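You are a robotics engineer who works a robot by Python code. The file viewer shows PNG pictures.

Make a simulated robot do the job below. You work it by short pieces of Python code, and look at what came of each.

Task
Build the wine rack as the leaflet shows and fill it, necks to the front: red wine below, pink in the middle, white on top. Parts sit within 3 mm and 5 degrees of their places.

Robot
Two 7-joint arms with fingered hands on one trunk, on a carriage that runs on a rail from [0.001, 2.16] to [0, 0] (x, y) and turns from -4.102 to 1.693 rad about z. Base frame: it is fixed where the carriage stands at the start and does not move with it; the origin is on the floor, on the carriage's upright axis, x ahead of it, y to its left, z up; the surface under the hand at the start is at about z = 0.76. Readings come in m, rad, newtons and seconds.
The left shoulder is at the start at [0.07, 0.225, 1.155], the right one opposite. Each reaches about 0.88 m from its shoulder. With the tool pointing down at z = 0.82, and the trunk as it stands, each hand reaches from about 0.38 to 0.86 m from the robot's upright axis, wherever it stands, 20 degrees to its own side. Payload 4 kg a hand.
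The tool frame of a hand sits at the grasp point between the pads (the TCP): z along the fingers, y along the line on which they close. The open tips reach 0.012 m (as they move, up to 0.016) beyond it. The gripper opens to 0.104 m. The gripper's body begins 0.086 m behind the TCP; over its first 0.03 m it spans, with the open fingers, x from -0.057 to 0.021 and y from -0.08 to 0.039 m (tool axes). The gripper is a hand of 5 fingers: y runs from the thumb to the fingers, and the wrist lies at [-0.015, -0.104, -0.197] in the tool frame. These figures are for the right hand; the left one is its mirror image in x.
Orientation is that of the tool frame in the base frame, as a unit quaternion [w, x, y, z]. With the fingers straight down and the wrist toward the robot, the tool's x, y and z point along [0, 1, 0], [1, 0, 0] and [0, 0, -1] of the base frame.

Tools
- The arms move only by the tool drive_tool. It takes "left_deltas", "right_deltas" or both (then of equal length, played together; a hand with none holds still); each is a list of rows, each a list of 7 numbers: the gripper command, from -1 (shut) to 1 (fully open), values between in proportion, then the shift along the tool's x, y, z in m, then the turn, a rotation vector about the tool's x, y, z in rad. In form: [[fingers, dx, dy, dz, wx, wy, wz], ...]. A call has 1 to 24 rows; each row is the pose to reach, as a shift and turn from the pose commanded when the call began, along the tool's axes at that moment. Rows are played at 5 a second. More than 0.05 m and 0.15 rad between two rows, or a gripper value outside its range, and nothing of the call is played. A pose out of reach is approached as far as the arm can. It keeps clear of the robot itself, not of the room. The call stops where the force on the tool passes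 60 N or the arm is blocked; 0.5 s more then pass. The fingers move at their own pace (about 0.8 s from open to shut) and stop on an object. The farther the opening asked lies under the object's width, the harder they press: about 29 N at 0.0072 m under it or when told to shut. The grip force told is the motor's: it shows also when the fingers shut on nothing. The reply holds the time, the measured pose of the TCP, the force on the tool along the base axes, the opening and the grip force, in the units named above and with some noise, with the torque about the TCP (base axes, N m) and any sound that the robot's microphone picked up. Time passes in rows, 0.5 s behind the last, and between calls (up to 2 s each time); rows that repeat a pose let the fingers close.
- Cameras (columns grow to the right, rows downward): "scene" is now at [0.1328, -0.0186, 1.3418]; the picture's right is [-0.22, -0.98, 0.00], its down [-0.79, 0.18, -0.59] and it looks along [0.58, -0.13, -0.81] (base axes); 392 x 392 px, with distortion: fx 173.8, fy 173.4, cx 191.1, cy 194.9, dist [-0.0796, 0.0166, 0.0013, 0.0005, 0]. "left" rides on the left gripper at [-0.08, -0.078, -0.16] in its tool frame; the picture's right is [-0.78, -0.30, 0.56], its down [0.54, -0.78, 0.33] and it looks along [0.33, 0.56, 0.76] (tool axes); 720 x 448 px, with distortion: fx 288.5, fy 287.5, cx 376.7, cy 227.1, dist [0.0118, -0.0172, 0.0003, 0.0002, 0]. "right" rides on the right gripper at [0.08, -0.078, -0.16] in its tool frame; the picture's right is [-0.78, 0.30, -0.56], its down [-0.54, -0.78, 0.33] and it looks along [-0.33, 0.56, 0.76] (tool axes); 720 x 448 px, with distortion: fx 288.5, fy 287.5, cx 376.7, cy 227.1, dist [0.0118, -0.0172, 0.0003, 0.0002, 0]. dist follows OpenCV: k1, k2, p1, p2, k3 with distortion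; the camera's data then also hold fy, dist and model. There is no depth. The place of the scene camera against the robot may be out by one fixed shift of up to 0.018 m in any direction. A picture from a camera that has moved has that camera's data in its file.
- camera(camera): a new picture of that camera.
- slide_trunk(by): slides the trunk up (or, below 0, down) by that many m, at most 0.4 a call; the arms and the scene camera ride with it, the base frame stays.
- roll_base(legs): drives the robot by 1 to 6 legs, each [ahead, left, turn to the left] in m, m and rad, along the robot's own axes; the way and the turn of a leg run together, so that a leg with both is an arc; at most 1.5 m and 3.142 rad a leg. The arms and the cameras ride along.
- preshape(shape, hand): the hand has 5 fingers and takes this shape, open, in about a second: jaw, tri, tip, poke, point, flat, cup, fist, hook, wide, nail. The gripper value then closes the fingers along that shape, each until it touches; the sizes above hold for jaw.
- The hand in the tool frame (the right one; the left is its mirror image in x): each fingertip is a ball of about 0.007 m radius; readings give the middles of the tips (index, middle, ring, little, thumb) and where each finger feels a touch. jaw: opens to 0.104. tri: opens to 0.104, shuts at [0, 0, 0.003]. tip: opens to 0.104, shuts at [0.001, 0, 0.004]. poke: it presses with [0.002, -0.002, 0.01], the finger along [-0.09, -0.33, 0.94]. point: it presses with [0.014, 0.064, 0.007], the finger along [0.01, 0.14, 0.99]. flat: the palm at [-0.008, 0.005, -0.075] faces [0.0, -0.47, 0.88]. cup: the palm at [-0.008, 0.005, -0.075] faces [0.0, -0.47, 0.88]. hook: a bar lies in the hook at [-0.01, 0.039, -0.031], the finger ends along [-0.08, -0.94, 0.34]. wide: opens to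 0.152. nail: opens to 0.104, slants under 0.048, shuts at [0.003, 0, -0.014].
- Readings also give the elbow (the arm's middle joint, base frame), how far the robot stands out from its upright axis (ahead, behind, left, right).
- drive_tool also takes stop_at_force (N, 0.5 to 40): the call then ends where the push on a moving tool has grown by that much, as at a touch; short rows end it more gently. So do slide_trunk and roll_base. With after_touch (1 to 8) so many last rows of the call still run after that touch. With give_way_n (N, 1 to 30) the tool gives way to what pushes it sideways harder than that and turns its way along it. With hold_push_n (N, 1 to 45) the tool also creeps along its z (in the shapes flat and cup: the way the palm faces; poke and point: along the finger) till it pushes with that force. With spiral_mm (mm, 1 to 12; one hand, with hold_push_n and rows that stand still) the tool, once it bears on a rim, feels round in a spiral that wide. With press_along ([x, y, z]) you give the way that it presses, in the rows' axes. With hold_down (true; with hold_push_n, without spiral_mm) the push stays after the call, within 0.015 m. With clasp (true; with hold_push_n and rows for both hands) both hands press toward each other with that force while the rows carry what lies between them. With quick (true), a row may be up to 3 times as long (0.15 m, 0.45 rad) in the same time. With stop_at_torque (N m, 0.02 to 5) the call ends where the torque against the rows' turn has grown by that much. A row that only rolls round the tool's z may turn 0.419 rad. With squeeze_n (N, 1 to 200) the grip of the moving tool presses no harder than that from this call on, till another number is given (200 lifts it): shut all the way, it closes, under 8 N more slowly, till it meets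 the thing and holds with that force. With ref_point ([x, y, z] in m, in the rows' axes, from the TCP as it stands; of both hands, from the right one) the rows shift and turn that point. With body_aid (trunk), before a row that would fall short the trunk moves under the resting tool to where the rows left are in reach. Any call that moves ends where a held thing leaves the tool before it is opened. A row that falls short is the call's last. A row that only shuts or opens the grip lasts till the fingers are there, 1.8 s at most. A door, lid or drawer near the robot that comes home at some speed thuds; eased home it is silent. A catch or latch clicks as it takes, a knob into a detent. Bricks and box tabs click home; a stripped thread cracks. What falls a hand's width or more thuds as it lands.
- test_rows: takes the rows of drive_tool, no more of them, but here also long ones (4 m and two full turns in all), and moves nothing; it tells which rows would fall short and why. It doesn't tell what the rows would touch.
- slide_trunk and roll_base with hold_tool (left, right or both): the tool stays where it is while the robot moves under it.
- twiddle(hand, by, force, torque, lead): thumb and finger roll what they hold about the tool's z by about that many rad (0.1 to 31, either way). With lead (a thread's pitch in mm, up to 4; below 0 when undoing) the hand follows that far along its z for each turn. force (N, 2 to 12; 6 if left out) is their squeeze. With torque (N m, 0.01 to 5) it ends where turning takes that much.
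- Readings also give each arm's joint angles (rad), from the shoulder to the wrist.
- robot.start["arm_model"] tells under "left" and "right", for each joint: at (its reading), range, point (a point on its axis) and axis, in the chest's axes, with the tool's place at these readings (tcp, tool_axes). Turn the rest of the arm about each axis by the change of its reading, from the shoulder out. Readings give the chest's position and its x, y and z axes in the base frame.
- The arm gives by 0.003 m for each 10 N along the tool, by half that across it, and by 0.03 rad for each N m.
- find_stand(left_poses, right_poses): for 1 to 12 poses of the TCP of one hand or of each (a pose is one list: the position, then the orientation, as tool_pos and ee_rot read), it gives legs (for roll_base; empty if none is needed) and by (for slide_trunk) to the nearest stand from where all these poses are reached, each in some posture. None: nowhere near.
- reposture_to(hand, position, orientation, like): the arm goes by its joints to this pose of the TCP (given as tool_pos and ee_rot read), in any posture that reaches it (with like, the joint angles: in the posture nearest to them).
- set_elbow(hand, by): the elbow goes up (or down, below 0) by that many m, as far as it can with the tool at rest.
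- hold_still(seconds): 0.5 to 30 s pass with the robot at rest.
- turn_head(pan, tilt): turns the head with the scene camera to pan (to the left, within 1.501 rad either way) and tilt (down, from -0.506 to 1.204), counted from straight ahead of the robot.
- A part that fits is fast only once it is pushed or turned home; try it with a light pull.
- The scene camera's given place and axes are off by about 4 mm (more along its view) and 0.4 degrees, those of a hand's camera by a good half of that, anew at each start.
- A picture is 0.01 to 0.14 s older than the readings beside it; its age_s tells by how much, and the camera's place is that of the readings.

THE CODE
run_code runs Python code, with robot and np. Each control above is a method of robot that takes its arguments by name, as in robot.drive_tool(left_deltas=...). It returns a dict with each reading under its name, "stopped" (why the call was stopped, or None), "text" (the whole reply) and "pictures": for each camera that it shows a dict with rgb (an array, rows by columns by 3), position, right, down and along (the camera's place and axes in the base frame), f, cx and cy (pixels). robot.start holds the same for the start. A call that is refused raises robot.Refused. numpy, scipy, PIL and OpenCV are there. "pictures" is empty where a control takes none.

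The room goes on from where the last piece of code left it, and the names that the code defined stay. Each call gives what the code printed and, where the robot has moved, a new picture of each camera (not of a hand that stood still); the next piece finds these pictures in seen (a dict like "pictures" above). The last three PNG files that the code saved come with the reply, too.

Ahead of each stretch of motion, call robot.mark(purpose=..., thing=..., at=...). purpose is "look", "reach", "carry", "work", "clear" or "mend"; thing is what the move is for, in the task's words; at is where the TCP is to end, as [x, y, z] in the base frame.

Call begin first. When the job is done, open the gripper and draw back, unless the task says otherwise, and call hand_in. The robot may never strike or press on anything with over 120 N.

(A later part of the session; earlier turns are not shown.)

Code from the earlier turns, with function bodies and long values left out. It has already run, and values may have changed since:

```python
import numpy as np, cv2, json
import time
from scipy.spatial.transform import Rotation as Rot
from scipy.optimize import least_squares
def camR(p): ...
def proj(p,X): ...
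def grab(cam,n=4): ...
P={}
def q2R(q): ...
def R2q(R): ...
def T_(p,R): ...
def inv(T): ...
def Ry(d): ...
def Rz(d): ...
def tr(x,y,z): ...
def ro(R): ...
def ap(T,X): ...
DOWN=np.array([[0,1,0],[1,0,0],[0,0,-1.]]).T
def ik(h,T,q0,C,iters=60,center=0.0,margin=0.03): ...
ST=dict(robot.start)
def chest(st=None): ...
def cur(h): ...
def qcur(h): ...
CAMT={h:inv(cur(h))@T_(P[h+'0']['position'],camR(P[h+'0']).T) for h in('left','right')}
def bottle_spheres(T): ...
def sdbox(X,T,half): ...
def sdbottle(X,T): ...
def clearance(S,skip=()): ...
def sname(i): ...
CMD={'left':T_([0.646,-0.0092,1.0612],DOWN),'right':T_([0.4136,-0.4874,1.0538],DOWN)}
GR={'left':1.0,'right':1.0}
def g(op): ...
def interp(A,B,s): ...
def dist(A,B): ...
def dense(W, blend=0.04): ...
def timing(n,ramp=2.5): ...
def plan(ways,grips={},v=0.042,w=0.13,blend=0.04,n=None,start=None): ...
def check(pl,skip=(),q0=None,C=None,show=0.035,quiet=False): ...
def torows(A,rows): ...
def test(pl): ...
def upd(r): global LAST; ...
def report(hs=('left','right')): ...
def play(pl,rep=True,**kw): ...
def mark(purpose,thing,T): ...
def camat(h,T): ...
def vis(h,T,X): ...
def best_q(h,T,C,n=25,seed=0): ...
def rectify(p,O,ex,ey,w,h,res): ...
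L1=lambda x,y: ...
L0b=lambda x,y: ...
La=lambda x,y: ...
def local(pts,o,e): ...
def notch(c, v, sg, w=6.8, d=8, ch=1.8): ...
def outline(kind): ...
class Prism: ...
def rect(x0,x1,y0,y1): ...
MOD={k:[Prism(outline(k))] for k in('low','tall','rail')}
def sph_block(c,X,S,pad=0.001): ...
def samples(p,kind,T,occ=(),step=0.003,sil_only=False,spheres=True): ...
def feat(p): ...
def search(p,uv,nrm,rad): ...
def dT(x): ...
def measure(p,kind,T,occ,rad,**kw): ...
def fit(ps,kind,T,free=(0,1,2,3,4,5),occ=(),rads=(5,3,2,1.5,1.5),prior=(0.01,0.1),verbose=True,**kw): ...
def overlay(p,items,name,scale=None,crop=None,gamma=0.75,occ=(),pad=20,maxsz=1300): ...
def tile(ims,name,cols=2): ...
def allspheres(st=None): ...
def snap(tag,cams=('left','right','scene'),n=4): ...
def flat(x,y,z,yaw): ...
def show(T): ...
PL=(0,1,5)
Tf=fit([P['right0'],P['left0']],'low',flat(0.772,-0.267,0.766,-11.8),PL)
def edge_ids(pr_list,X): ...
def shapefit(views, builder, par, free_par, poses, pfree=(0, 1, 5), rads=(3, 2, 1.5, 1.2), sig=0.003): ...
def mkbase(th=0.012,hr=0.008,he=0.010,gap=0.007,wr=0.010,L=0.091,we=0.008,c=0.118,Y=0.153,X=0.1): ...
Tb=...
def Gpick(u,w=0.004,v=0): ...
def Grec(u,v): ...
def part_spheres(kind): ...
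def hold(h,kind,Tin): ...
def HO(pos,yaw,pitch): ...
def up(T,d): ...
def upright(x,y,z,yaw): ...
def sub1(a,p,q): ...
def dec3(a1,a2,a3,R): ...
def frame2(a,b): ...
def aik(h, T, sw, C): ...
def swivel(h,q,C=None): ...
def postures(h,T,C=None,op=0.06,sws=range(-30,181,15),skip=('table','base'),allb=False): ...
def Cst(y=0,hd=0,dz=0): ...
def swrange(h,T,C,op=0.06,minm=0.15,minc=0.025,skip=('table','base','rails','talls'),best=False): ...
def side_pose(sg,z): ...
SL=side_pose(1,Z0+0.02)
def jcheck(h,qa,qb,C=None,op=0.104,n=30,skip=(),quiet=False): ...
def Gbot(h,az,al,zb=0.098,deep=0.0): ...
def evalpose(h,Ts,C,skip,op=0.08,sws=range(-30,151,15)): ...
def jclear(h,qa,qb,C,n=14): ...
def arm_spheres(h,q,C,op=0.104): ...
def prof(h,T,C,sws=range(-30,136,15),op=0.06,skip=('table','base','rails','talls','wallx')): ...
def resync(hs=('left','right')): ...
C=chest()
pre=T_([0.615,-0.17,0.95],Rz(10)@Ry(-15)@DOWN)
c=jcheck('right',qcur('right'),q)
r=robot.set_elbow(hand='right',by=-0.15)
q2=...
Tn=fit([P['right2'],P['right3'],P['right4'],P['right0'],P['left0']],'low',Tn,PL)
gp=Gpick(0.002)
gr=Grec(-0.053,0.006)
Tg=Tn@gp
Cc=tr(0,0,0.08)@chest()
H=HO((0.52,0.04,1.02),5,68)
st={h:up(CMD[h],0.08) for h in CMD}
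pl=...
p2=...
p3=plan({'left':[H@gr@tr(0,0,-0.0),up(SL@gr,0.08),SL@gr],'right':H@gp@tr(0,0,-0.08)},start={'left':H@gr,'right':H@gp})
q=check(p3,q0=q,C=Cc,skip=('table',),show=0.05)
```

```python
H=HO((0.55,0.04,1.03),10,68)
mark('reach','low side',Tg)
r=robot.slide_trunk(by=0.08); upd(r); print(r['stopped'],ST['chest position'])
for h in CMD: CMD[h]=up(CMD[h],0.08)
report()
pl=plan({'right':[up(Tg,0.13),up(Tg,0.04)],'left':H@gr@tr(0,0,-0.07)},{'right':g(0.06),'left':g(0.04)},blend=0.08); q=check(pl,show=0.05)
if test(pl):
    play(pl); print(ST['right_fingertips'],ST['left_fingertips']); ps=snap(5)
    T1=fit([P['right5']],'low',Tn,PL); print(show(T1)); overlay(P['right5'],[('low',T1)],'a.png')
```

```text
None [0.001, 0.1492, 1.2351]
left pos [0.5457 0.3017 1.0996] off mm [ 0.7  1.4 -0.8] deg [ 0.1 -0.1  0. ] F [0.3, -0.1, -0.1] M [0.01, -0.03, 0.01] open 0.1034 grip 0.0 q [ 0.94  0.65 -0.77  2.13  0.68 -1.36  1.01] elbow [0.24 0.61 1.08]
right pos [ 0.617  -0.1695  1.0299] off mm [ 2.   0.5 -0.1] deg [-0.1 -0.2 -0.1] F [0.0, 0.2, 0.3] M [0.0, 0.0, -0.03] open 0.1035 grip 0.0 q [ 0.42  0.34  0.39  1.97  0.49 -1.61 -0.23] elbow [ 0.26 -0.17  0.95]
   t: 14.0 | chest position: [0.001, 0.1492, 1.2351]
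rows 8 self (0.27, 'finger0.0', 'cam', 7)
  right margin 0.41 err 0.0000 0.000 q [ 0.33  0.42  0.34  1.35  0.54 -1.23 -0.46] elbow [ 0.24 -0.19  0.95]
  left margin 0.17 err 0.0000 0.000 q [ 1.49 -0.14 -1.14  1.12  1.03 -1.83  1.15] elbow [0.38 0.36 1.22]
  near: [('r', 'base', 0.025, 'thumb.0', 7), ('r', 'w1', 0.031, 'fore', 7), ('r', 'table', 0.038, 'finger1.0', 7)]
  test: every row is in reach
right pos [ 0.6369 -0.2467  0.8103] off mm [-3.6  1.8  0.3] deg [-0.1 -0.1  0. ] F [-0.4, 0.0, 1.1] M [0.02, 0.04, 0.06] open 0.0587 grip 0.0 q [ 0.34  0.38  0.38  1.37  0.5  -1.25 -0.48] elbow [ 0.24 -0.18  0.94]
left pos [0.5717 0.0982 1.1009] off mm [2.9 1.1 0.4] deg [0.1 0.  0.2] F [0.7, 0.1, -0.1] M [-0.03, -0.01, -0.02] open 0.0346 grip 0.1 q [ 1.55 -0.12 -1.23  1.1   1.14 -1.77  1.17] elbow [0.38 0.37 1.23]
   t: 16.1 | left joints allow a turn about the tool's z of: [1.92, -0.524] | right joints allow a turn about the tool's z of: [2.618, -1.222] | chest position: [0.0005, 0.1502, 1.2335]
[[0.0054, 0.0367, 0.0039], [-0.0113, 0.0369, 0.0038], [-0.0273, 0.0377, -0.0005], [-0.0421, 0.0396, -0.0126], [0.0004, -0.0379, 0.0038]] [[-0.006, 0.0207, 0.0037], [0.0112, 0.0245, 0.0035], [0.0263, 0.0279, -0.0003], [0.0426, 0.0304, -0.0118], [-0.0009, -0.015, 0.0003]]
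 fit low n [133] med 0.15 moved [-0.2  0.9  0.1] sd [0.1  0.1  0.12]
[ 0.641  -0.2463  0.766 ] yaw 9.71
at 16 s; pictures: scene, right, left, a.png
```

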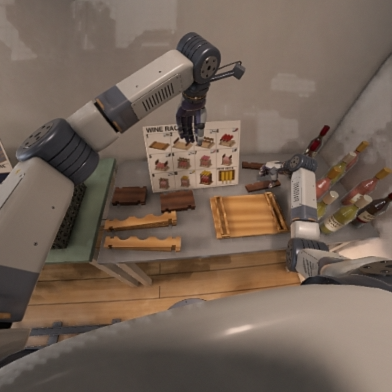

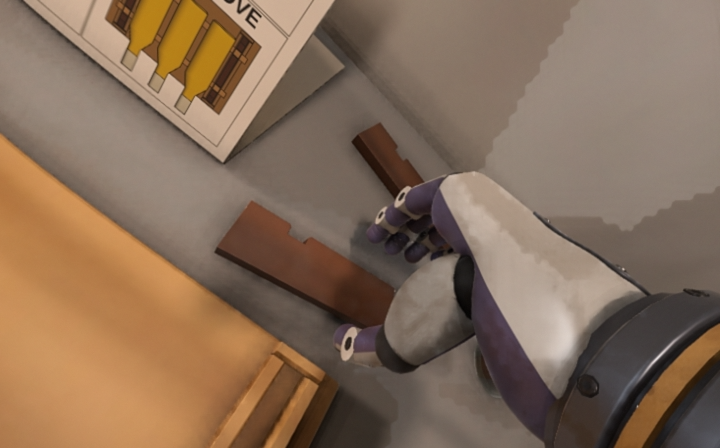

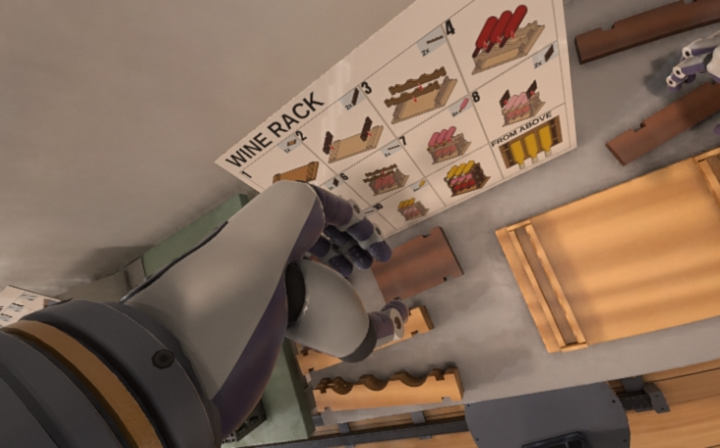

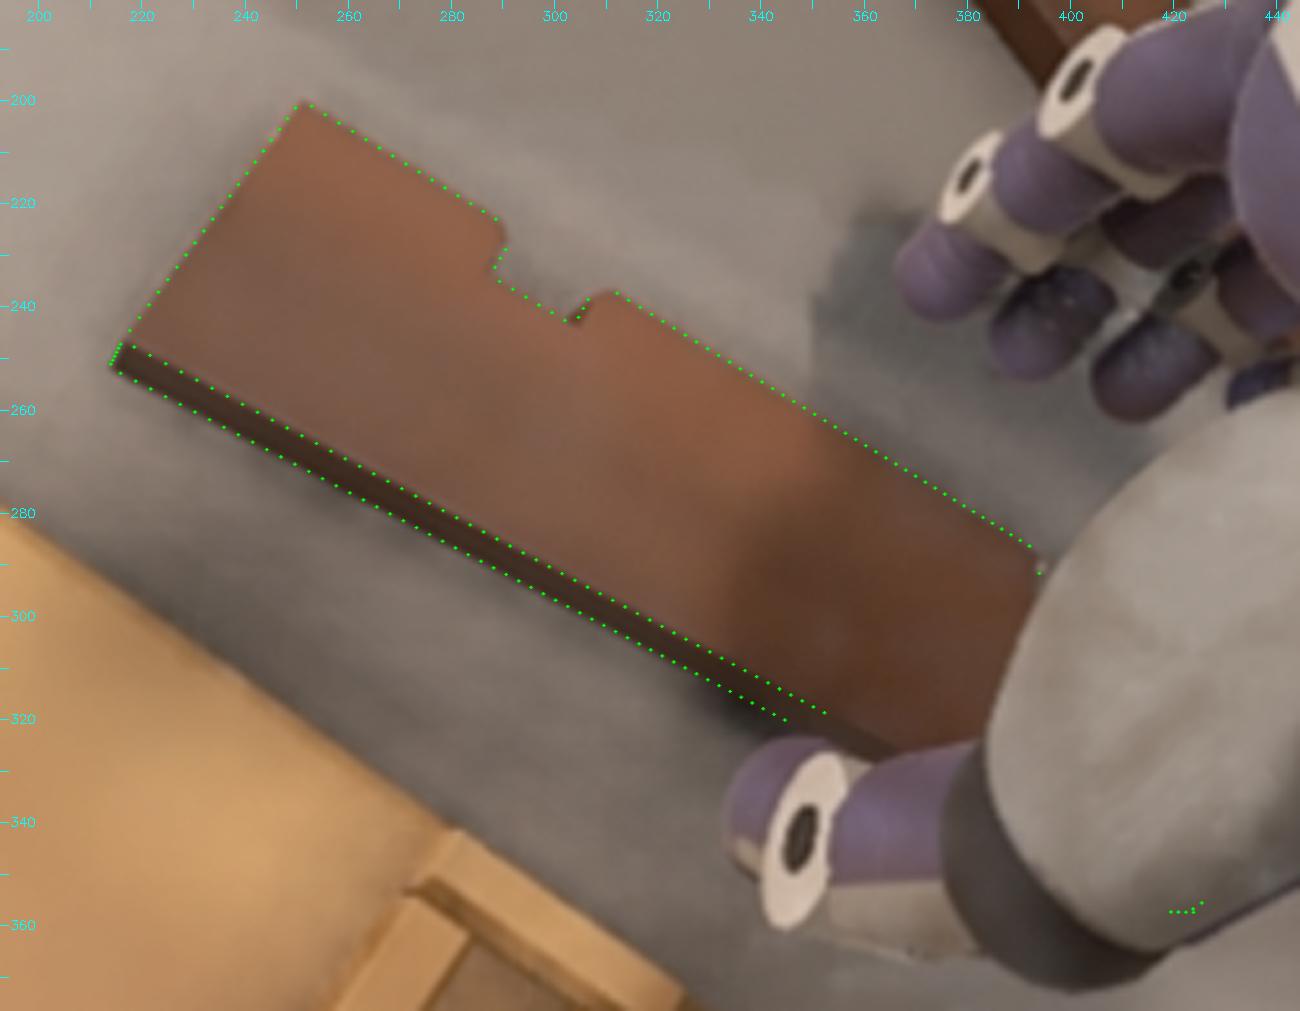

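```python
def avgT(Ts):
    return T_(np.mean([T[:3,3] for T in Ts],0),Rot.from_matrix(np.array([T[:3,:3] for T in Ts])).mean().as_matrix())
def camT(p): return T_(p['position'],camR(p).T)
# camera mount in the tool frame, from pictures that came with readings
def mount(h):
    return avgT([inv(T_(r[h+'_tool_pos'],q2R(r[h+'_ee_rot'])))@camT(r['pictures'][h]) for r in(robot.start,LAST)])
for h in('left','right'):
    print(h,(inv(T_(robot.start[h+'_tool_pos'],q2R(robot.start[h+'_ee_rot'])))@camT(robot.start['pictures'][h]))[:3],'\n',(inv(cur(h))@camT(LAST['pictures'][h]))[:3],'\n',CAMT[h][:3])
    for i in range(4): print((camT(robot.camera(camera=h)['pictures'][h])@inv(CAMT[h]))[:3,3])
    print('cmd',CMD[h][:3,3])
print(robot.test_rows(left_deltas=[[GR['left'],0,0,0,0,0,0]],right_deltas=[[GR['right'],0,0,0,0,0,0]])['text'])
```

```text
Traceback (most recent call last):
  File "code34", line 9, in <module>
    print(h,(inv(T_(robot.start[h+'_tool_pos'],q2R(robot.start[h+'_ee_rot'])))@camT(robot.start['pictures'][h]))[:3],'\n',(inv(cur(h))@camT(LAST['pictures'][h]))[:3],'\n',CAMT[h][:3])
                                                                                                                                            ~~~~~~~~~~~~~~~~^^^
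KeyError: 'left'
at 16 s; pictures: none, as the robot has not moved
```

```python
print(LAST['pictures'].keys(), seen.keys())
for h in('left','right'):
    print(h,(inv(T_(robot.start[h+'_tool_pos'],q2R(robot.start[h+'_ee_rot'])))@camT(robot.start['pictures'][h]))[:3],'\n',CAMT[h][:3])
    for i in range(4): print((camT(robot.camera(camera=h)['pictures'][h])@inv(CAMT[h]))[:3,3])
    print('cmd',CMD[h][:3,3])
print(robot.test_rows(left_deltas=[[GR['left'],0,0,0,0,0,0]],right_deltas=[[GR['right'],0,0,0,0,0,0]])['text'])
```

```text
dict_keys([]) dict_keys(['scene', 'right', 'left'])
left [[-0.7751  0.5364  0.334  -0.0802]
 [-0.297  -0.7758  0.5567 -0.0781]
 [ 0.5578  0.3323  0.7606 -0.1604]] 
 [[-0.7751  0.5364  0.334  -0.0802]
 [-0.297  -0.7758  0.5567 -0.0781]
 [ 0.5578  0.3323  0.7606 -0.1604]]
[0.5707 0.0975 1.1008]
[0.5707 0.0975 1.1008]
[0.5707 0.0975 1.1008]
[0.5707 0.0975 1.1008]
cmd [0.5688 0.0971 1.1005]
right [[-0.7754 -0.5361 -0.3337  0.0807]
 [ 0.2975 -0.7762  0.5559 -0.0769]
 [-0.5571  0.3317  0.7613 -0.1592]] 
 [[-0.7754 -0.5361 -0.3337  0.0807]
 [ 0.2975 -0.7762  0.5559 -0.0769]
 [-0.5571  0.3317  0.7613 -0.1592]]
[ 0.6373 -0.2484  0.8086]
[ 0.6373 -0.2484  0.8086]
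[ 0.6373 -0.2484  0.8086]
[ 0.6373 -0.2484  0.8086]
cmd [ 0.6405 -0.2485  0.81  ]
every row is in reach
left fingertips at the last pose, as now bent (base frame): [[0.588, 0.095, 1.09], [0.588, 0.112, 1.089], [0.59, 0.129, 1.09], [0.593, 0.145, 1.101], [0.555, 0.094, 1.107]]
right fingertips at the last pose, as now bent (base frame): [[0.676, -0.237, 0.806], [0.679, -0.253, 0.806], [0.682, -0.269, 0.81], [0.687, -0.283, 0.822], [0.603, -0.255, 0.807]]
at 16 s; pictures: scene
```

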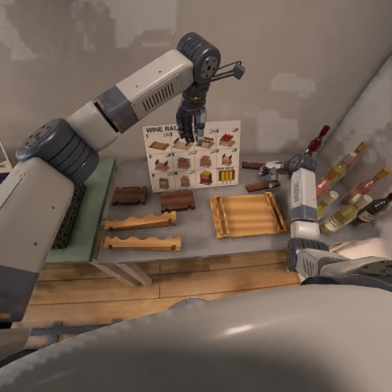

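```python
Mx=np.diag([-1,1,1.]); Rl=CAMT['left'][:3,:3]; Rr=CAMT['right'][:3,:3]
Rr_n=Rot.from_matrix(np.array([Rr,Mx@Rl@Mx])).mean().as_matrix()
CAMT={'right':T_([0.08,-0.078,-0.16],Rr_n),'left':T_([-0.08,-0.078,-0.16],Mx@Rr_n@Mx)}
def actual(h): return camT(robot.camera(camera=h)['pictures'][h])@inv(CAMT[h])
def resync(hs=('left','right')):
    for h in hs: CMD[h]=actual(h)
def snap(tag,cams=('left','right','scene'),n=4):
    S=allspheres(); out=[]; A={h:actual(h) for h in('left','right')}
    for c in cams:
        p=grab(c,n); p['S']=S; p['cam']=c; p['tool']=A; P[c+str(tag)]=p; out.append(p)
    return out
for h in('left','right'): print(h,(actual(h)[:3,3]-CMD[h][:3,3])*1e3,np.degrees(Rot.from_matrix(actual(h)[:3,:3]@CMD[h][:3,:3].T).as_rotvec()))
resync(('right',))
Tn=T1; gp=Gpick(0.002,0.0055); Tg=Tn@gp
pl=plan({'right':Tg},v=0.015); check(pl,skip=('table',))
play(pl); A=actual('right'); print((A[:3,3]-Tg[:3,3])*1e3, ST['right_fingertips'])
```

```text
left [2.0617 0.1977 0.7938] [ 0.1637 -0.1206  0.1983]
right [-2.295   0.9968 -2.2178] [-0.1071 -0.1006 -0.0114]
rows 5 self (0.275, 'finger0.0', 'cam', 0)
  right margin 0.78 err 0.0000 0.000 q [ 0.34  0.38  0.37  1.25  0.53 -1.14 -0.53] elbow [ 0.24 -0.18  0.94]
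  near: [('r', 'base', 0.011, 'thumb.1', 4), ('r', 'w1', 0.034, 'fore', 0)]
right pos [ 0.6419 -0.2482  0.7725] off mm [0.6 0.  1. ] deg [-0.2 -0.  -0.1] F [-0.1, -0.3, 0.5] M [0.02, 0.0, -0.04] open 0.0587 grip 0.0 q [ 0.34  0.37  0.37  1.26  0.51 -1.14 -0.53] elbow [ 0.24 -0.18  0.94]
   t: 17.6 | right joints allow a turn about the tool's z of: [2.269, -1.047] | chest position: [0.0007, 0.15, 1.2335]
[ 1.5877  0.7361 -0.4305] [[0.0054, 0.0367, 0.0039], [-0.0113, 0.0369, 0.0038], [-0.0273, 0.0377, -0.0005], [-0.0421, 0.0396, -0.0126], [0.0004, -0.0379, 0.0038]]
at 18 s; pictures: scene, right, left
```

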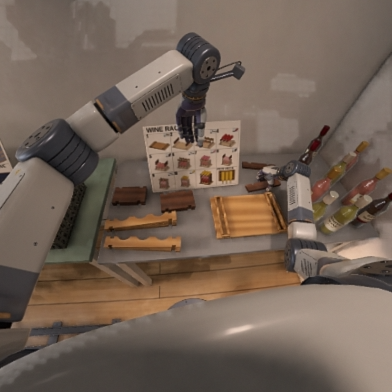

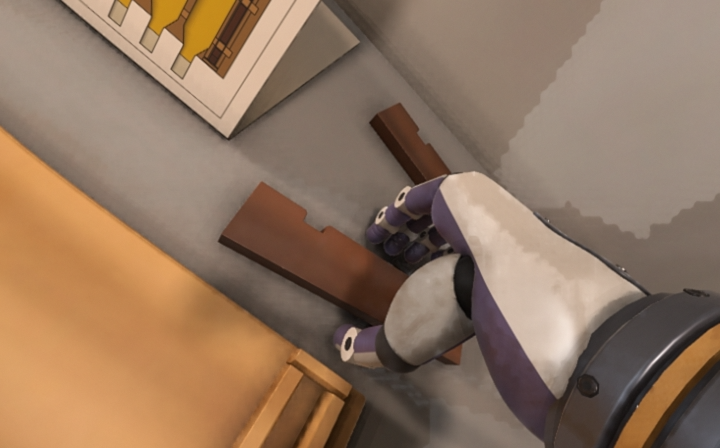

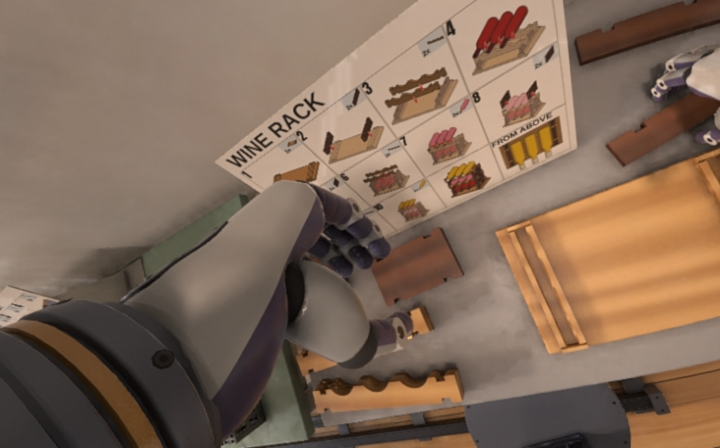

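```python
A=actual('right'); print('settled',(A[:3,3]-Tg[:3,3])*1e3, (actual('left')[:3,3]-CMD['left'][:3,3])*1e3)
def grip(h,val,n=1,**kw):
    return play({h:[(CMD[h],val)]*n},**kw)
grip('right',-1,squeeze_n=20); print(LAST['text']); A=actual('right'); print((A[:3,3]-Tg[:3,3])*1e3)
```

```text
settled [ 1.5877  0.7361 -0.4305] [2.2874 0.0139 0.5068]
right pos [ 0.6419 -0.2485  0.7728] off mm [ 0.6 -0.3  1.3] deg [-0.1 -0.1 -0.1] F [0.9, 0.4, 1.0] M [-0.01, -0.06, 0.05] open 0.0312 grip 19.4 q [ 0.34  0.37  0.37  1.26  0.51 -1.14 -0.53] elbow [ 0.24 -0.18  0.94]
   t: 19.4 | left_mean force: [0.15, -0.05, -0.08] | right_mean force: [0.08, 0.21, 0.04] | right_touch: [[0.006, 0.0182, 0.0044], [-0.0112, 0.0174, 0.0035], [-0.0284, 0.0169, 0.0007], -, [0.0013, -0.0216, 0.002]] | right joints allow a turn about the tool's z of: [2.269, -1.047] | chest position: [0.0007, 0.15, 1.2335]
t: 19.4
left_tool_pos: [0.5719, 0.0982, 1.1007]
left_ee_rot: [-0.122, 0.63, 0.753, -0.145]
left_ft_force: [-0.3, -0.5, 0.1]
left_mean force: [0.15, -0.05, -0.08]
left_wrist_torque: [0.0, 0.0, -0.02]
left_opening: 0.0399
left_grip_force: 0.1
left_shape: jaw
left_fingertips: [[-0.0061, 0.0273, 0.0038], [0.0112, 0.0271, 0.0036], [0.0263, 0.0279, -0.0003], [0.0426, 0.0304, -0.0118], [0.0001, -0.0278, 0.0026]]
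left_joint angles: [1.552, -0.122, -1.232, 1.105, 1.14, -1.77, 1.173]
left_elbow: [0.3802, 0.3672, 1.2348]
right_tool_pos: [0.6419, -0.2485, 0.7728]
right_ee_rot: [0.001, 0.646, 0.764, 0.0]
right_ft_force: [0.9, 0.4, 1.0]
right_mean force: [0.08, 0.21, 0.04]
right_wrist_torque: [-0.01, -0.06, 0.05]
right_opening: 0.0312
right_grip_force: 19.4
right_shape: jaw
right_fingertips: [[0.0058, 0.0231, 0.0037], [-0.0114, 0.023, 0.0047], [-0.028, 0.0231, 0.0003], [-0.0424, 0.0193, -0.0117], [0.001, -0.0266, 0.0028]]
right_touch: [[0.006, 0.0182, 0.0044], [-0.0112, 0.0174, 0.0035], [-0.0284, 0.0169, 0.0007], -, [0.0013, -0.0216, 0.002]]
right_joint angles: [0.342, 0.37, 0.374, 1.258, 0.51, -1.145, -0.531]
right_elbow: [0.2384, -0.177, 0.9415]
right joints allow a turn about the tool's z of: [2.269, -1.047]
trunk travel left (down, up): [-0.73, 0.21]
robot x, y, heading: [-0.0011, 0.1507, 0.138]
stands out: [0.643, 0.228, 2.228, 0.549]
chest position: [0.0007, 0.15, 1.2335]
chest axes: [[0.9906, 0.1366, 0.0], [-0.1366, 0.9906, -0.0001], [0.0, 0.0001, 1.0]]
head pan, tilt: [-0.222, 0.937]
[ 1.6159  0.4224 -0.1111]
at 19 s; pictures: scene, right
```

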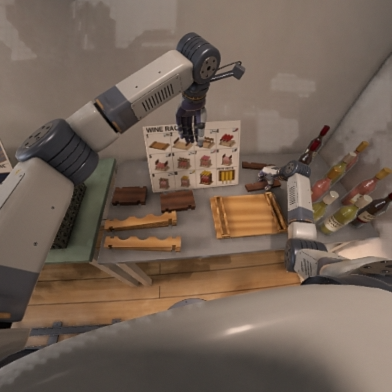

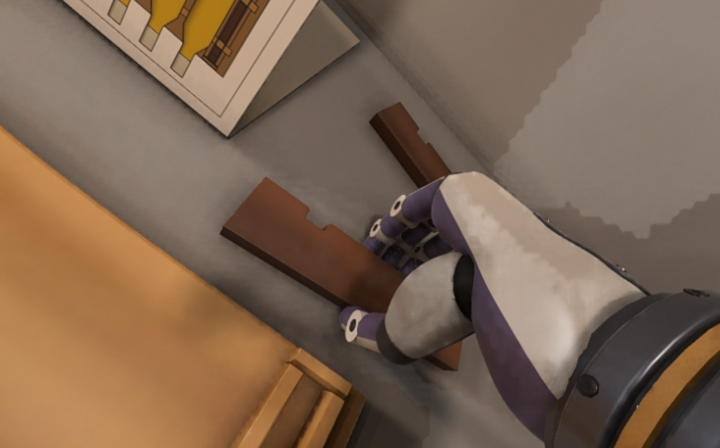

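```python
ps=snap(6)
T1=fit([P['right6'],P['left6']],'low',Tn,rads=(8,5,3,2,1.5)); Tin=inv(P['right6']['tool']['right'])@T1
def showin(Tin,G):
    D=G@Tin; print('in hand: part moved (u,v,w) mm',(D[:3,3]*1e3).round(1),'deg',np.degrees(Rot.from_matrix(D[:3,:3]).as_rotvec()).round(1))
showin(Tin,gp); print(T1[:3,3],np.degrees(Rot.from_matrix(T1[:3,:3]@Tn[:3,:3].T).as_rotvec()))
tile([overlay(P['right6'],[('low',T1)],None,maxsz=900),overlay(P['left6'],[('low',T1)],None,maxsz=600)],'a.png')
hold('right','low',Tin)
pl=plan({'right':[up(CMD['right'],0.12),H@inv(Tin)]},blend=0.1); check(pl,skip=('table',),show=0.05); test(pl)
```

```text
fit low n [140, 94] med 0.26 moved [ 0.3 -1.6  2.7 -2.6  1.5 -2.3] sd [0.15 0.21 0.39 0.57 0.33 0.18]
in hand: part moved (u,v,w) mm [ 0.5 -3.3  2.8] deg [-2.7  1.5 -2.1]
[ 0.6395 -0.2469  0.7687] [ 0.9925  2.8005 -2.3318]
rows 14 self (0.047, 'thumb.0', 'finger0.2', 13)
  right margin 0.27 err 0.0000 0.000 q [-0.26 -0.05 -0.03  2.21  0.49 -0.09 -0.58] elbow [ 0.03 -0.05  0.9 ]
  near: [('r', 'base', 0.021, 'held', 0), ('r', 'w1', 0.034, 'fore', 1), ('r', 'leaf', 0.036, 'held', 0)]
  test: every row is in reach
at 19 s; pictures: scene, a.png
```

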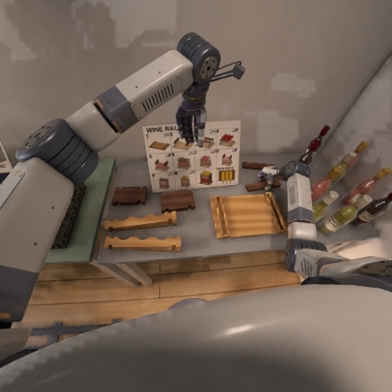

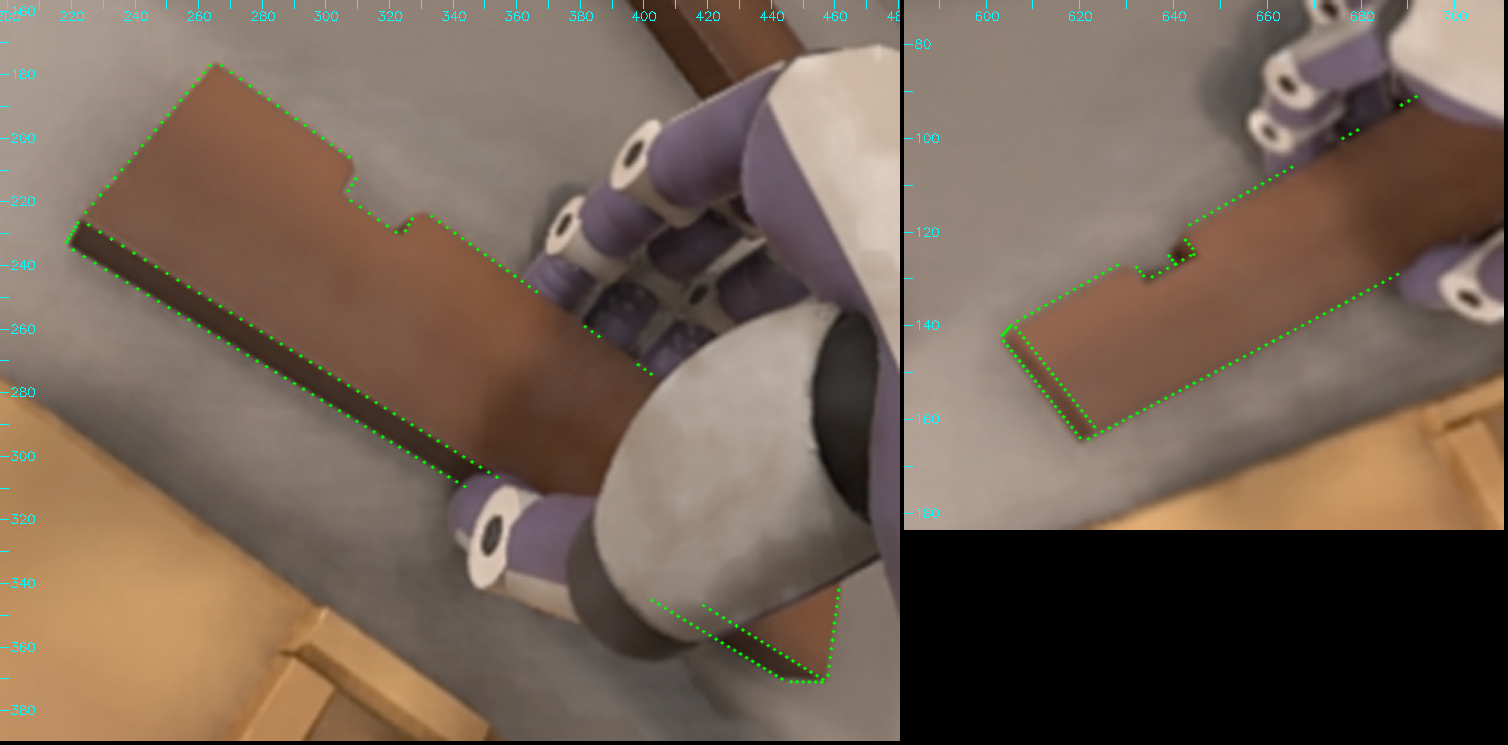

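```python
mark('carry','low side',H@inv(Tin))
play(pl); print(ST.get('right_touch'))
ps=snap(7); A=P['right7']['tool']
T1=fit([P['right7'],P['left7']],'low',A['right']@Tin,rads=(8,5,3,2,1.5)); showin(inv(A['right'])@T1,gp)
Ta=fit([P['right7']],'low',T1); Tb_=fit([P['left7']],'low',T1)
tile([overlay(P['right7'],[('low',T1)],None,maxsz=750),overlay(P['left7'],[('low',T1)],None,maxsz=750)],'a.png')
```

```text
right pos [0.5523 0.0377 1.0374] off mm [ 3.5 -0.7  3.4] deg [0.1 0.  0.1] F [0.3, 0.3, -0.8] M [0.03, 0.02, 0.0] open 0.0312 grip 20.2 q [-0.24 -0.02 -0.05  2.2   0.04 -0.09 -0.12] elbow [ 0.04 -0.07  0.9 ]
   t: 22.6 | right_touch: [[0.0051, 0.0191, 0.0043], [-0.0114, 0.019, 0.0041], [-0.027, 0.0177, 0.0005], -, [0.0003, -0.0215, 0.0034]] | right joints allow a turn about the tool's z of: [0.0, -4.887] | chest position: [0.0003, 0.149, 1.2345]
[[0.0051, 0.0191, 0.0043], [-0.0114, 0.019, 0.0041], [-0.027, 0.0177, 0.0005], None, [0.0003, -0.0215, 0.0034]]
 fit low n [137, 108] med 0.20 moved [ 0.8  0.2 -1.3  0.5 -1.9  0.7] sd [0.11 0.08 0.07 0.22 0.06 0.08]
in hand: part moved (u,v,w) mm [ 1.3 -3.2  1.4] deg [-2.2 -0.4 -1.3]
 fit low n [136] med 0.14 moved [ 0.  -0.2  0.3 -1.   1.2  0.6] sd [0.1  0.2  0.39 0.66 0.34 0.16]
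 fit low n [135] med 0.14 moved [ 1.6  2.9  1.   0.5  0.1 -0.4] sd [0.15 0.62 0.21 0.24 0.14 0.41]
at 23 s; pictures: scene, right, a.png
```

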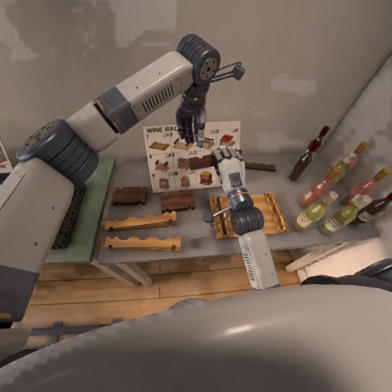

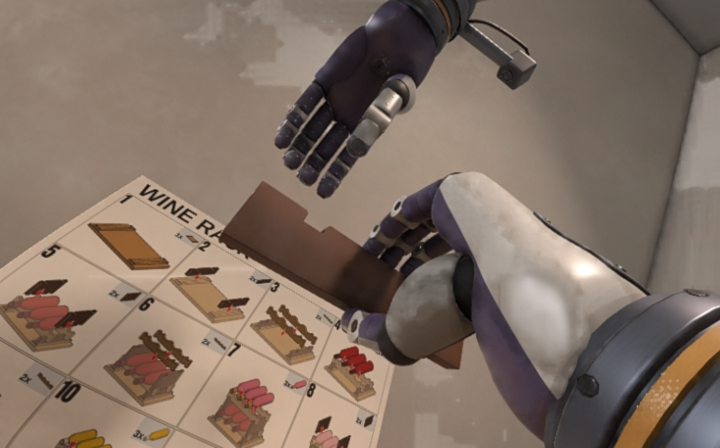

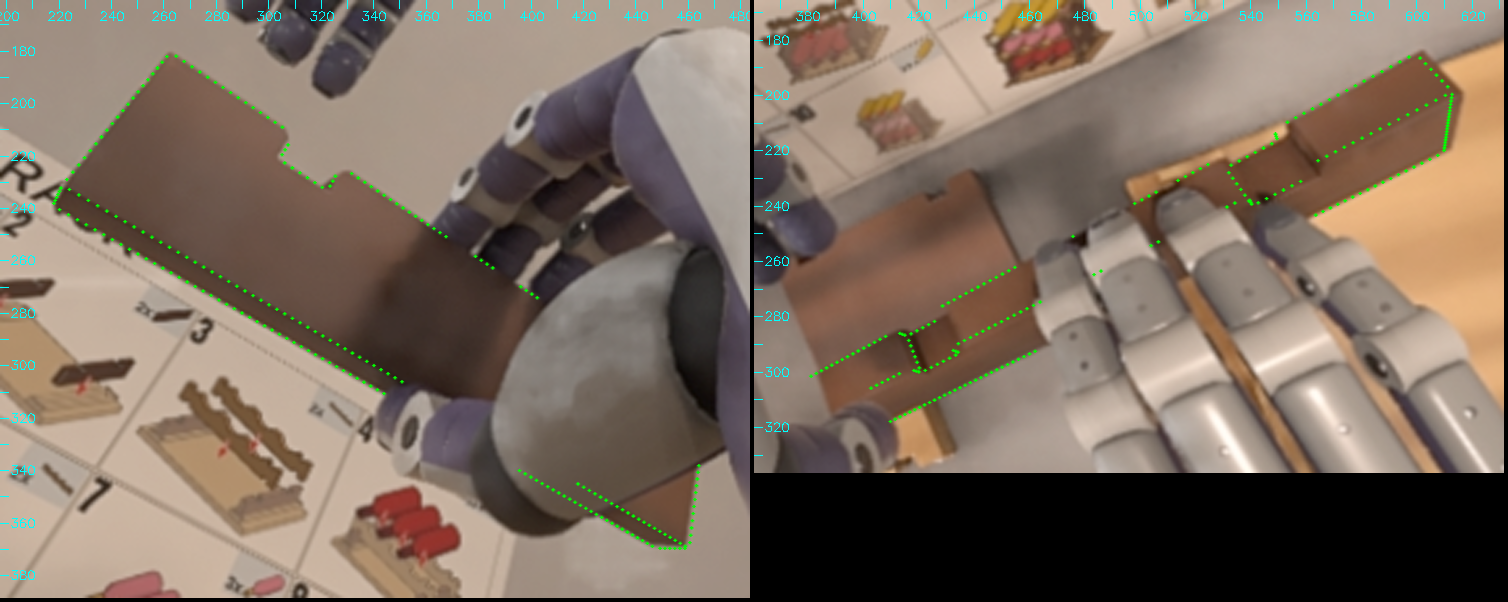

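```python
for k,p in P.items():
    p.setdefault('cam',k.rstrip('0123456789')); p.setdefault('T0',camT(p))
CERR={c:np.zeros(6) for c in('left','right','scene')}
def setcam(p,x=None):
    T=p['T0']@dT(CERR[p['cam']] if x is None else x); p.update(position=T[:3,3],right=T[:3,0],down=T[:3,1],along=T[:3,2]); return p
def snap(tag,cams=('left','right','scene'),n=4):
    S=allspheres(); out=[]; A={h:actual(h) for h in('left','right')}
    for c in cams:
        p=grab(c,n); p['S']=S; p['cam']=c; p['tool']=A; p['T0']=camT(p); setcam(p); P[c+str(tag)]=p; out.append(p)
    return out
def outline(kind,c=119,L=144,H=21,R=31,dp=14,pitch=73):
    if kind=='low': L,H=90,20; bot=[]; top=notch(-50,H,-1)+notch(50,H,-1)
    if kind=='tall': L,H=75,45; bot=notch(-50,-H,1)+notch(50,-H,1); top=notch(-50,H,-1)+notch(50,H,-1)
    if kind=='rail':
        bot=notch(-c,-H,1)+notch(c,-H,1); top=notch(-c,H,-1); a0=np.arccos((R-dp)/R)
        for s in(-pitch,0,pitch): top+=[(s+R*np.sin(a),H-dp+R-R*np.cos(a)) for a in np.linspace(-a0,a0,9)]
        top+=notch(c,H,-1)
    return np.array([(-L,-H)]+bot+[(L,-H),(L,H)]+top[::-1]+[(-L,H)])*1e-3
MOD['rail']=[Prism(outline('rail'))]
OBJ={'base':['base',Tb,PL],'lowN':['low',Tn,PL],'lowF':['low',Tf,PL],'held7':['low',T1,range(6)],'held6':['low',inv(np.eye(4))@P['right6']['tool']['right']@Tin,range(6)],
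     'tallA':['tall',flat(0.5746,0.180,0.778,4.6),PL]}
OBJ['tallA'][1]=fit([P['left1']],'tall',OBJ['tallA'][1],PL,sil_only=False)
VIEWS=[(k,'base') for k in('right0','left0','left1','right2','right3','right4','right5','left5','left6','scene0','scene1','scene2')]+[(k,'lowN') for k in('right0','left0','right2','right3','right4','right5','left5','scene0','scene1','scene2')]+[(k,'lowF') for k in('right0','left0','right2','right3','right4','right5','left5','left6','scene0','scene1','scene2')]+[(k,'held7') for k in('left7','right7')]+[(k,'held6') for k in('left6','right6')]+[(k,'tallA') for k in('left0','left1','left5','right2','scene1','scene2')]
def bundle(VIEWS,OBJ,cams=('left','right','scene'),rads=(3,2,1.5,1.2),occ={}):
    names=sorted({v[1] for v in VIEWS}); 
    for rad in rads:
        ms=[]
        for k,o in VIEWS:
            p=setcam(P[k]); m=measure(p,OBJ[o][0],OBJ[o][1],occ.get((k,o),()),rad if p['cam']!='scene' else rad*0.8,step=0.005)
            if m is not None and len(m[0])>8: ms.append((k,o,m,min(1,60/len(m[0]))**0.5*(0.5 if o=='base' else 1)))
        off={};n=6*len(cams)
        for o in names: off[o]=n; n+=len(OBJ[o][2])
        def pose(x,o):
            y=np.zeros(6); fr=list(OBJ[o][2]); y[fr]=x[off[o]:off[o]+len(fr)]; return OBJ[o][1]@dT(y)
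        def res(x):
            ce={c:x[6*i:6*i+6] for i,c in enumerate(cams)}; out=[]
            for k,o,m,w in ms:
                p=setcam(P[k],ce.get(P[k]['cam'])); out.append(np.nan_to_num(((proj(p,ap(pose(x,o),m[0]))-m[1])*m[2]).sum(1))*np.sqrt(m[3])*w)
            return out,ce
        def f(x):
            out,ce=res(x); return np.concatenate(out+[ce[c]/np.array([0.012]*3+[0.007]*3 if c=='scene' else [0.002]*3+[0.004]*3)*0.35 for c in cams]+[x[6*len(cams):]*10])
        x0=np.zeros(n); x0[:6*len(cams)]=np.concatenate([CERR[c] for c in cams])
        r=least_squares(f,x0,loss='cauchy',f_scale=max(0.25,rad/6),x_scale=0.001,max_nfev=15); out,ce=res(r.x)
        newp={o:pose(r.x,o) for o in names}
        for o in names: OBJ[o][1]=newp[o]
        for c in cams: CERR[c]=ce[c].copy()
    for p in P.values(): setcam(p)
    for c in cams: print(c,(CERR[c][:3]*1e3).round(2),np.degrees(CERR[c][3:]).round(2))
    print(' '.join('%s/%s:%.2f'%(k,o,np.median(np.abs(e))/w) for (k,o,m,w),e in zip(ms,out)))
t0=time.time(); bundle(VIEWS,OBJ); print(time.time()-t0)
for o in OBJ: print(o,show(OBJ[o][1]))
```

```text
fit tall n [221] med 0.19 moved [-0.3  0.1 -0.1] sd [0.13 0.1  0.11]
left [ 4.36 -2.   -0.99] [ 0.2   0.06 -0.11]
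right [3.89 5.   2.53] [ 0.24  0.22 -0.04]
scene [-0.83  3.96 -8.4 ] [ 0.04  0.07 -0.11]
right0/base:0.33 left0/base:0.39 left1/base:0.39 right2/base:0.54 right3/base:0.15 right4/base:0.49 right5/base:0.44 left5/base:0.51 left6/base:0.31 scene0/base:0.23 scene1/base:0.22 scene2/base:0.23 right0/lowN:0.12 left0/lowN:0.13 right2/lowN:0.17 right3/lowN:0.20 right4/lowN:0.29 right5/lowN:0.10 left5/lowN:0.15 scene0/lowN:0.13 scene1/lowN:0.14 scene2/lowN:0.16 right0/lowF:0.11 left0/lowF:0.12 right2/lowF:0.08 right3/lowF:0.32 right4/lowF:0.37 right5/lowF:0.26 left5/lowF:0.21 left6/lowF:0.13 scene0/lowF:0.35 scene1/lowF:0.21 scene2/lowF:0.22 left7/held7:0.19 right7/held7:0.18 left6/held6:0.16 right6/held6:0.09 left0/tallA:0.22 left1/tallA:0.22 left5/tallA:0.59 right2/tallA:0.20 scene1/tallA:0.26 scene2/tallA:0.17
26.08397912979126
base [ 0.4849 -0.1297  0.76  ] yaw 89.88
lowN [ 0.6416 -0.2532  0.766 ] yaw 9.76
lowF [ 0.7741 -0.2735  0.766 ] yaw -11.97
held7 [0.5566 0.0325 1.0323] yaw 12.03
held6 [ 0.6407 -0.2535  0.767 ] yaw 7.17
tallA [0.5757 0.174  0.778 ] yaw 4.36
at 23 s; pictures: none, as the robot has not moved
```

```python
def bundle(VIEWS,OBJ,cams=('left','right','scene'),rads=(3,2,1.5,1.2),occ={},touch=(),neff=12,verbose=True):
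    names=sorted({v[1] for v in VIEWS}); off={};n=6*len(cams)
    for o in names: off[o]=n; n+=len(OBJ[o][2])
    for rad in rads:
        ms=[]
        for k,o in VIEWS:
            p=setcam(P[k]); m=measure(p,OBJ[o][0],OBJ[o][1],occ.get((k,o),()),rad if p['cam']!='scene' else rad*0.8,step=0.004)
            if m is not None and len(m[0])>8: ms.append((k,o,m))
        for it in range(4):
            Hs=np.zeros((n,n)); b=np.zeros(n); med=[]
            for k,o,m in ms:
                p=P[k]; c=p['cam']; fr=list(OBJ[o][2])
                def e(xc,xo): return np.nan_to_num(((proj(setcam(p,CERR[c]+xc),ap(OBJ[o][1]@dT(xo),m[0]))-m[1])*m[2]).sum(1))
                z=np.zeros(6); e0=e(z,z); I=np.eye(6)*1e-5; J=np.zeros((len(e0),n))
                if c in cams:
                    for i in range(6): J[:,6*cams.index(c)+i]=(e(I[i],z)-e0)/1e-5
                for i,a in enumerate(fr): J[:,off[o]+i]=(e(z,I[a])-e0)/1e-5
                w=m[3]/(1+(e0/max(0.3,rad/5))**2)*min(1,neff/len(e0))/(0.45 if OBJ[o][0]=='base' else 0.25)**2
                Hs+=J.T@(J*w[:,None]); b+=J.T@(w*e0); med.append(np.median(np.abs(e0)))
            for o,Xw,nl,d,sg in touch:   # world point Xw lies on the plane nl.x=d of object o
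                fr=list(OBJ[o][2]); e=lambda xo: ap(inv(OBJ[o][1]@dT(xo)),Xw)@nl-d; J=np.zeros(n); e0=e(np.zeros(6))
                for i,a in enumerate(fr): J[off[o]+i]=(e(np.eye(6)[a]*1e-5)-e0)/1e-5
                Hs+=np.outer(J,J)/sg**2; b+=J*e0/sg**2
            for i,c in enumerate(cams):
                sg=np.array([0.01]*3+[0.007]*3 if c=='scene' else [0.0015,0.0015,0.0025]+[0.003]*3); s=slice(6*i,6*i+6); Hs[s,s]+=np.diag(1/sg**2); b[s]+=CERR[c]/sg**2
            dx=-np.linalg.solve(Hs+np.eye(n)*100,b)
            for i,c in enumerate(cams): CERR[c]=CERR[c]+dx[6*i:6*i+6]
            for o in names:
                y=np.zeros(6); fr=list(OBJ[o][2]); y[fr]=dx[off[o]:off[o]+len(fr)]; OBJ[o][1]=OBJ[o][1]@dT(y)
    for p in P.values(): setcam(p)
    sd=np.sqrt(np.diag(np.linalg.inv(Hs+np.eye(n)*100)))
    for i,c in enumerate(cams): print(c,(CERR[c][:3]*1e3).round(2),np.degrees(CERR[c][3:]).round(2),'sd',(sd[6*i:6*i+3]*1e3).round(2))
    if verbose: print(' '.join('%s/%s:%.2f'%(k,o,e) for (k,o,m),e in zip(ms,med)))
    if touch: print('touch mm',[round(float(ap(inv(OBJ[o][1]),Xw)@nl-d)*1e3,1) for o,Xw,nl,d,sg in touch])
for c in CERR: CERR[c]=np.zeros(6)
CERR['scene'][:3]=[-0.003,0.003,-0.006]
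OBJ['base'][1]=Tb; OBJ['lowN'][1]=Tn; OBJ['lowF'][1]=Tf; OBJ['held7'][1]=T1; OBJ['held6'][1]=P['right6']['tool']['right']@Tin; OBJ['tallA'][1]=flat(0.5746,0.180,0.778,4.6)
V=np.array([0,1.,0])
TOUCH=[('held7',ap(P['right7']['tool']['right'],t),V,d,0.001) for t,d in zip([[0.0051,0.0191,0.0043],[-0.0114,0.019,0.0041],[-0.027,0.0177,0.0005],[0.0003,-0.0215,0.0034]],(0.02,0.02,0.02,-0.02))]
TOUCH+=[('held6',ap(P['right6']['tool']['right'],t),V,d,0.001) for t,d in zip([[0.006,0.0182,0.0044],[-0.0112,0.0174,0.0035],[-0.0284,0.0169,0.0007],[0.0013,-0.0216,0.002]],(0.02,0.02,0.02,-0.02))]
t0=time.time(); bundle(VIEWS,OBJ,touch=TOUCH); print(time.time()-t0)
for o in OBJ: print(o,show(OBJ[o][1]))
```

```text
left [ 0.45 -0.99 -0.5 ] [ 0.22  0.1  -0.15] sd [0.67 0.59 0.29]
right [2.18 2.28 2.05] [ 0.23  0.24 -0.1 ] sd [0.51 0.46 0.28]
scene [-4.93  2.07 -9.83] [-0.09  0.1  -0.18] sd [2.07 2.1  1.04]
right0/base:0.74 left0/base:0.47 left1/base:0.47 right2/base:0.52 right3/base:0.12 right4/base:0.48 right5/base:0.59 left5/base:0.64 left6/base:0.44 scene0/base:0.34 scene1/base:0.33 scene2/base:0.37 right0/lowN:0.10 left0/lowN:0.11 right2/lowN:0.22 right3/lowN:0.19 right4/lowN:0.38 right5/lowN:0.14 left5/lowN:0.13 scene0/lowN:0.10 scene1/lowN:0.14 scene2/lowN:0.21 right0/lowF:0.12 left0/lowF:0.09 right2/lowF:0.17 right3/lowF:0.17 right4/lowF:0.52 right5/lowF:0.36 left5/lowF:0.21 left6/lowF:0.20 scene0/lowF:0.36 scene1/lowF:0.18 scene2/lowF:0.23 left7/held7:0.17 right7/held7:0.31 left6/held6:0.15 right6/held6:0.13 left0/tallA:0.23 left1/tallA:0.51 left5/tallA:0.66 right2/tallA:0.35 scene1/tallA:0.27 scene2/tallA:0.20
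touch mm [0.8, 1.0, -0.1, 0.3, -0.3, -0.5, -0.3, 0.0]
6.5902440547943115
base [ 0.4858 -0.1265  0.76  ] yaw 89.87
lowN [ 0.6426 -0.2502  0.766 ] yaw 9.82
lowF [ 0.7755 -0.2706  0.766 ] yaw -11.94
held7 [0.5573 0.0356 1.0337] yaw 12.24
held6 [ 0.6415 -0.2505  0.7673] yaw 7.17
tallA [0.5762 0.178  0.778 ] yaw 4.16
at 23 s; pictures: none, as the robot has not moved
```

```python
T1=OBJ['held7'][1]; gr=Grec(-0.045,0.006); Tr=T1@gr
def aim(h,T):
    # command so that the real tool lands on T, given the present steady offset
    return T@inv(actual(h))@CMD[h]
resync(('left','right'))
pl=plan({'left':[Tr@tr(0,0,-0.035),Tr]},v=0.02,blend=0.02); check(pl)
if test(pl):
    mark('reach','low side',Tr); play(pl); print((inv(Tr)@actual('left'))[:3,3]*1e3)
    grip('left',-1,squeeze_n=20); report(('right',)); print(ST['left_fingertips'])
    ps=snap(8); T2=fit([P['right8'],P['left8']],'low',T1,rads=(5,3,2,1.5)); showin(inv(P['left8']['tool']['left'])@T2,gr)
```

```text
rows 6 self (0.016, 'thumb.2', 'finger0.2', 5)
  left margin 0.26 err 0.0000 0.000 q [ 1.5  -0.09 -1.39  1.23  1.18 -1.62  1.28] elbow [0.38 0.38 1.21]
  near: []
  test: every row is in reach
left pos [0.5512 0.0818 1.0382] off mm [-1.5  1.2  0.1] deg [ 0.1  0.2 -0.1] F [-0.8, 0.3, 0.0] M [0.0, -0.02, 0.01] open 0.0399 grip 0.2 q [ 1.58 -0.07 -1.5   1.23  1.3  -1.54  1.31] elbow [0.38 0.38 1.24]
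   t: 24.2 | right_touch: [[0.0052, 0.0186, 0.0042], [-0.0116, 0.0181, 0.0044], [-0.0267, 0.0185, 0.0], -, [0.0002, -0.0224, 0.0031]] | left joints allow a turn about the tool's z of: [1.92, -0.698] | chest position: [0.0001, 0.149, 1.2347]
[ 0.2805 -2.8854  0.7926]
left pos [0.5511 0.0819 1.0382] off mm [-1.6  1.3  0.1] deg [ 0.   0.1 -0.2] F [0.3, 0.3, -0.1] M [-0.04, 0.02, -0.06] open 0.0082 grip 20.0 q [ 1.58 -0.07 -1.5   1.23  1.3  -1.54  1.31] elbow [0.38 0.38 1.24]
   t: 26.6 | left_mean force: [0.09, 0.15, 0.04] | left_touch: [[-0.0058, 0.0077, 0.0028], [0.0096, 0.0048, 0.0042], [0.0275, 0.0032, 0.0005], -, [-0.0001, -0.008, 0.0022]] | right_mean force: [-0.07, -0.16, -0.67] | right_touch: [[0.0048, 0.0182, 0.004], [-0.0101, 0.0182, 0.0039], [-0.0274, 0.0175, 0.0005], -, [-0.0015, -0.0221, 0.0033]] | left joints allow a turn about the tool's z of: [1.92, -0.698] | chest position: [0.0003, 0.1492, 1.2347]
right pos [0.5534 0.0369 1.0377] off mm [ 0.7 -1.3  0.7] deg [-0.   0.1  0.1] F [1.1, -0.4, -1.6] M [0.01, -0.01, 0.07] open 0.0312 grip 20.1 q [-0.23 -0.01 -0.05  2.2   0.07 -0.09 -0.13] elbow [ 0.04 -0.07  0.9 ]
   t: 26.6 | left_mean force: [0.09, 0.15, 0.04] | left_touch: [[-0.0058, 0.0077, 0.0028], [0.0096, 0.0048, 0.0042], [0.0275, 0.0032, 0.0005], -, [-0.0001, -0.008, 0.0022]] | right_mean force: [-0.07, -0.16, -0.67] | right_touch: [[0.0048, 0.0182, 0.004], [-0.0101, 0.0182, 0.0039], [-0.0274, 0.0175, 0.0005], -, [-0.0015, -0.0221, 0.0033]] | left joints allow a turn about the tool's z of: [1.92, -0.698] | chest position: [0.0003, 0.1492, 1.2347]
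[[-0.0045, 0.0117, 0.0028], [0.0106, 0.0091, 0.0041], [0.0276, 0.0081, 0.0002], [0.042, 0.0086, -0.0129], [-0.0001, -0.0125, 0.0031]]
 fit low n [117, 51] med 0.20 moved [ 0.5 -0.9  0.5 -1.1  3.3 -0.8] sd [0.12 0.15 0.23 0.77 0.19 0.1 ]
in hand: part moved (u,v,w) mm [-0.7  1.8 -2.7] deg [-0.9  3.4 -0.6]
at 27 s; pictures: scene, left
```

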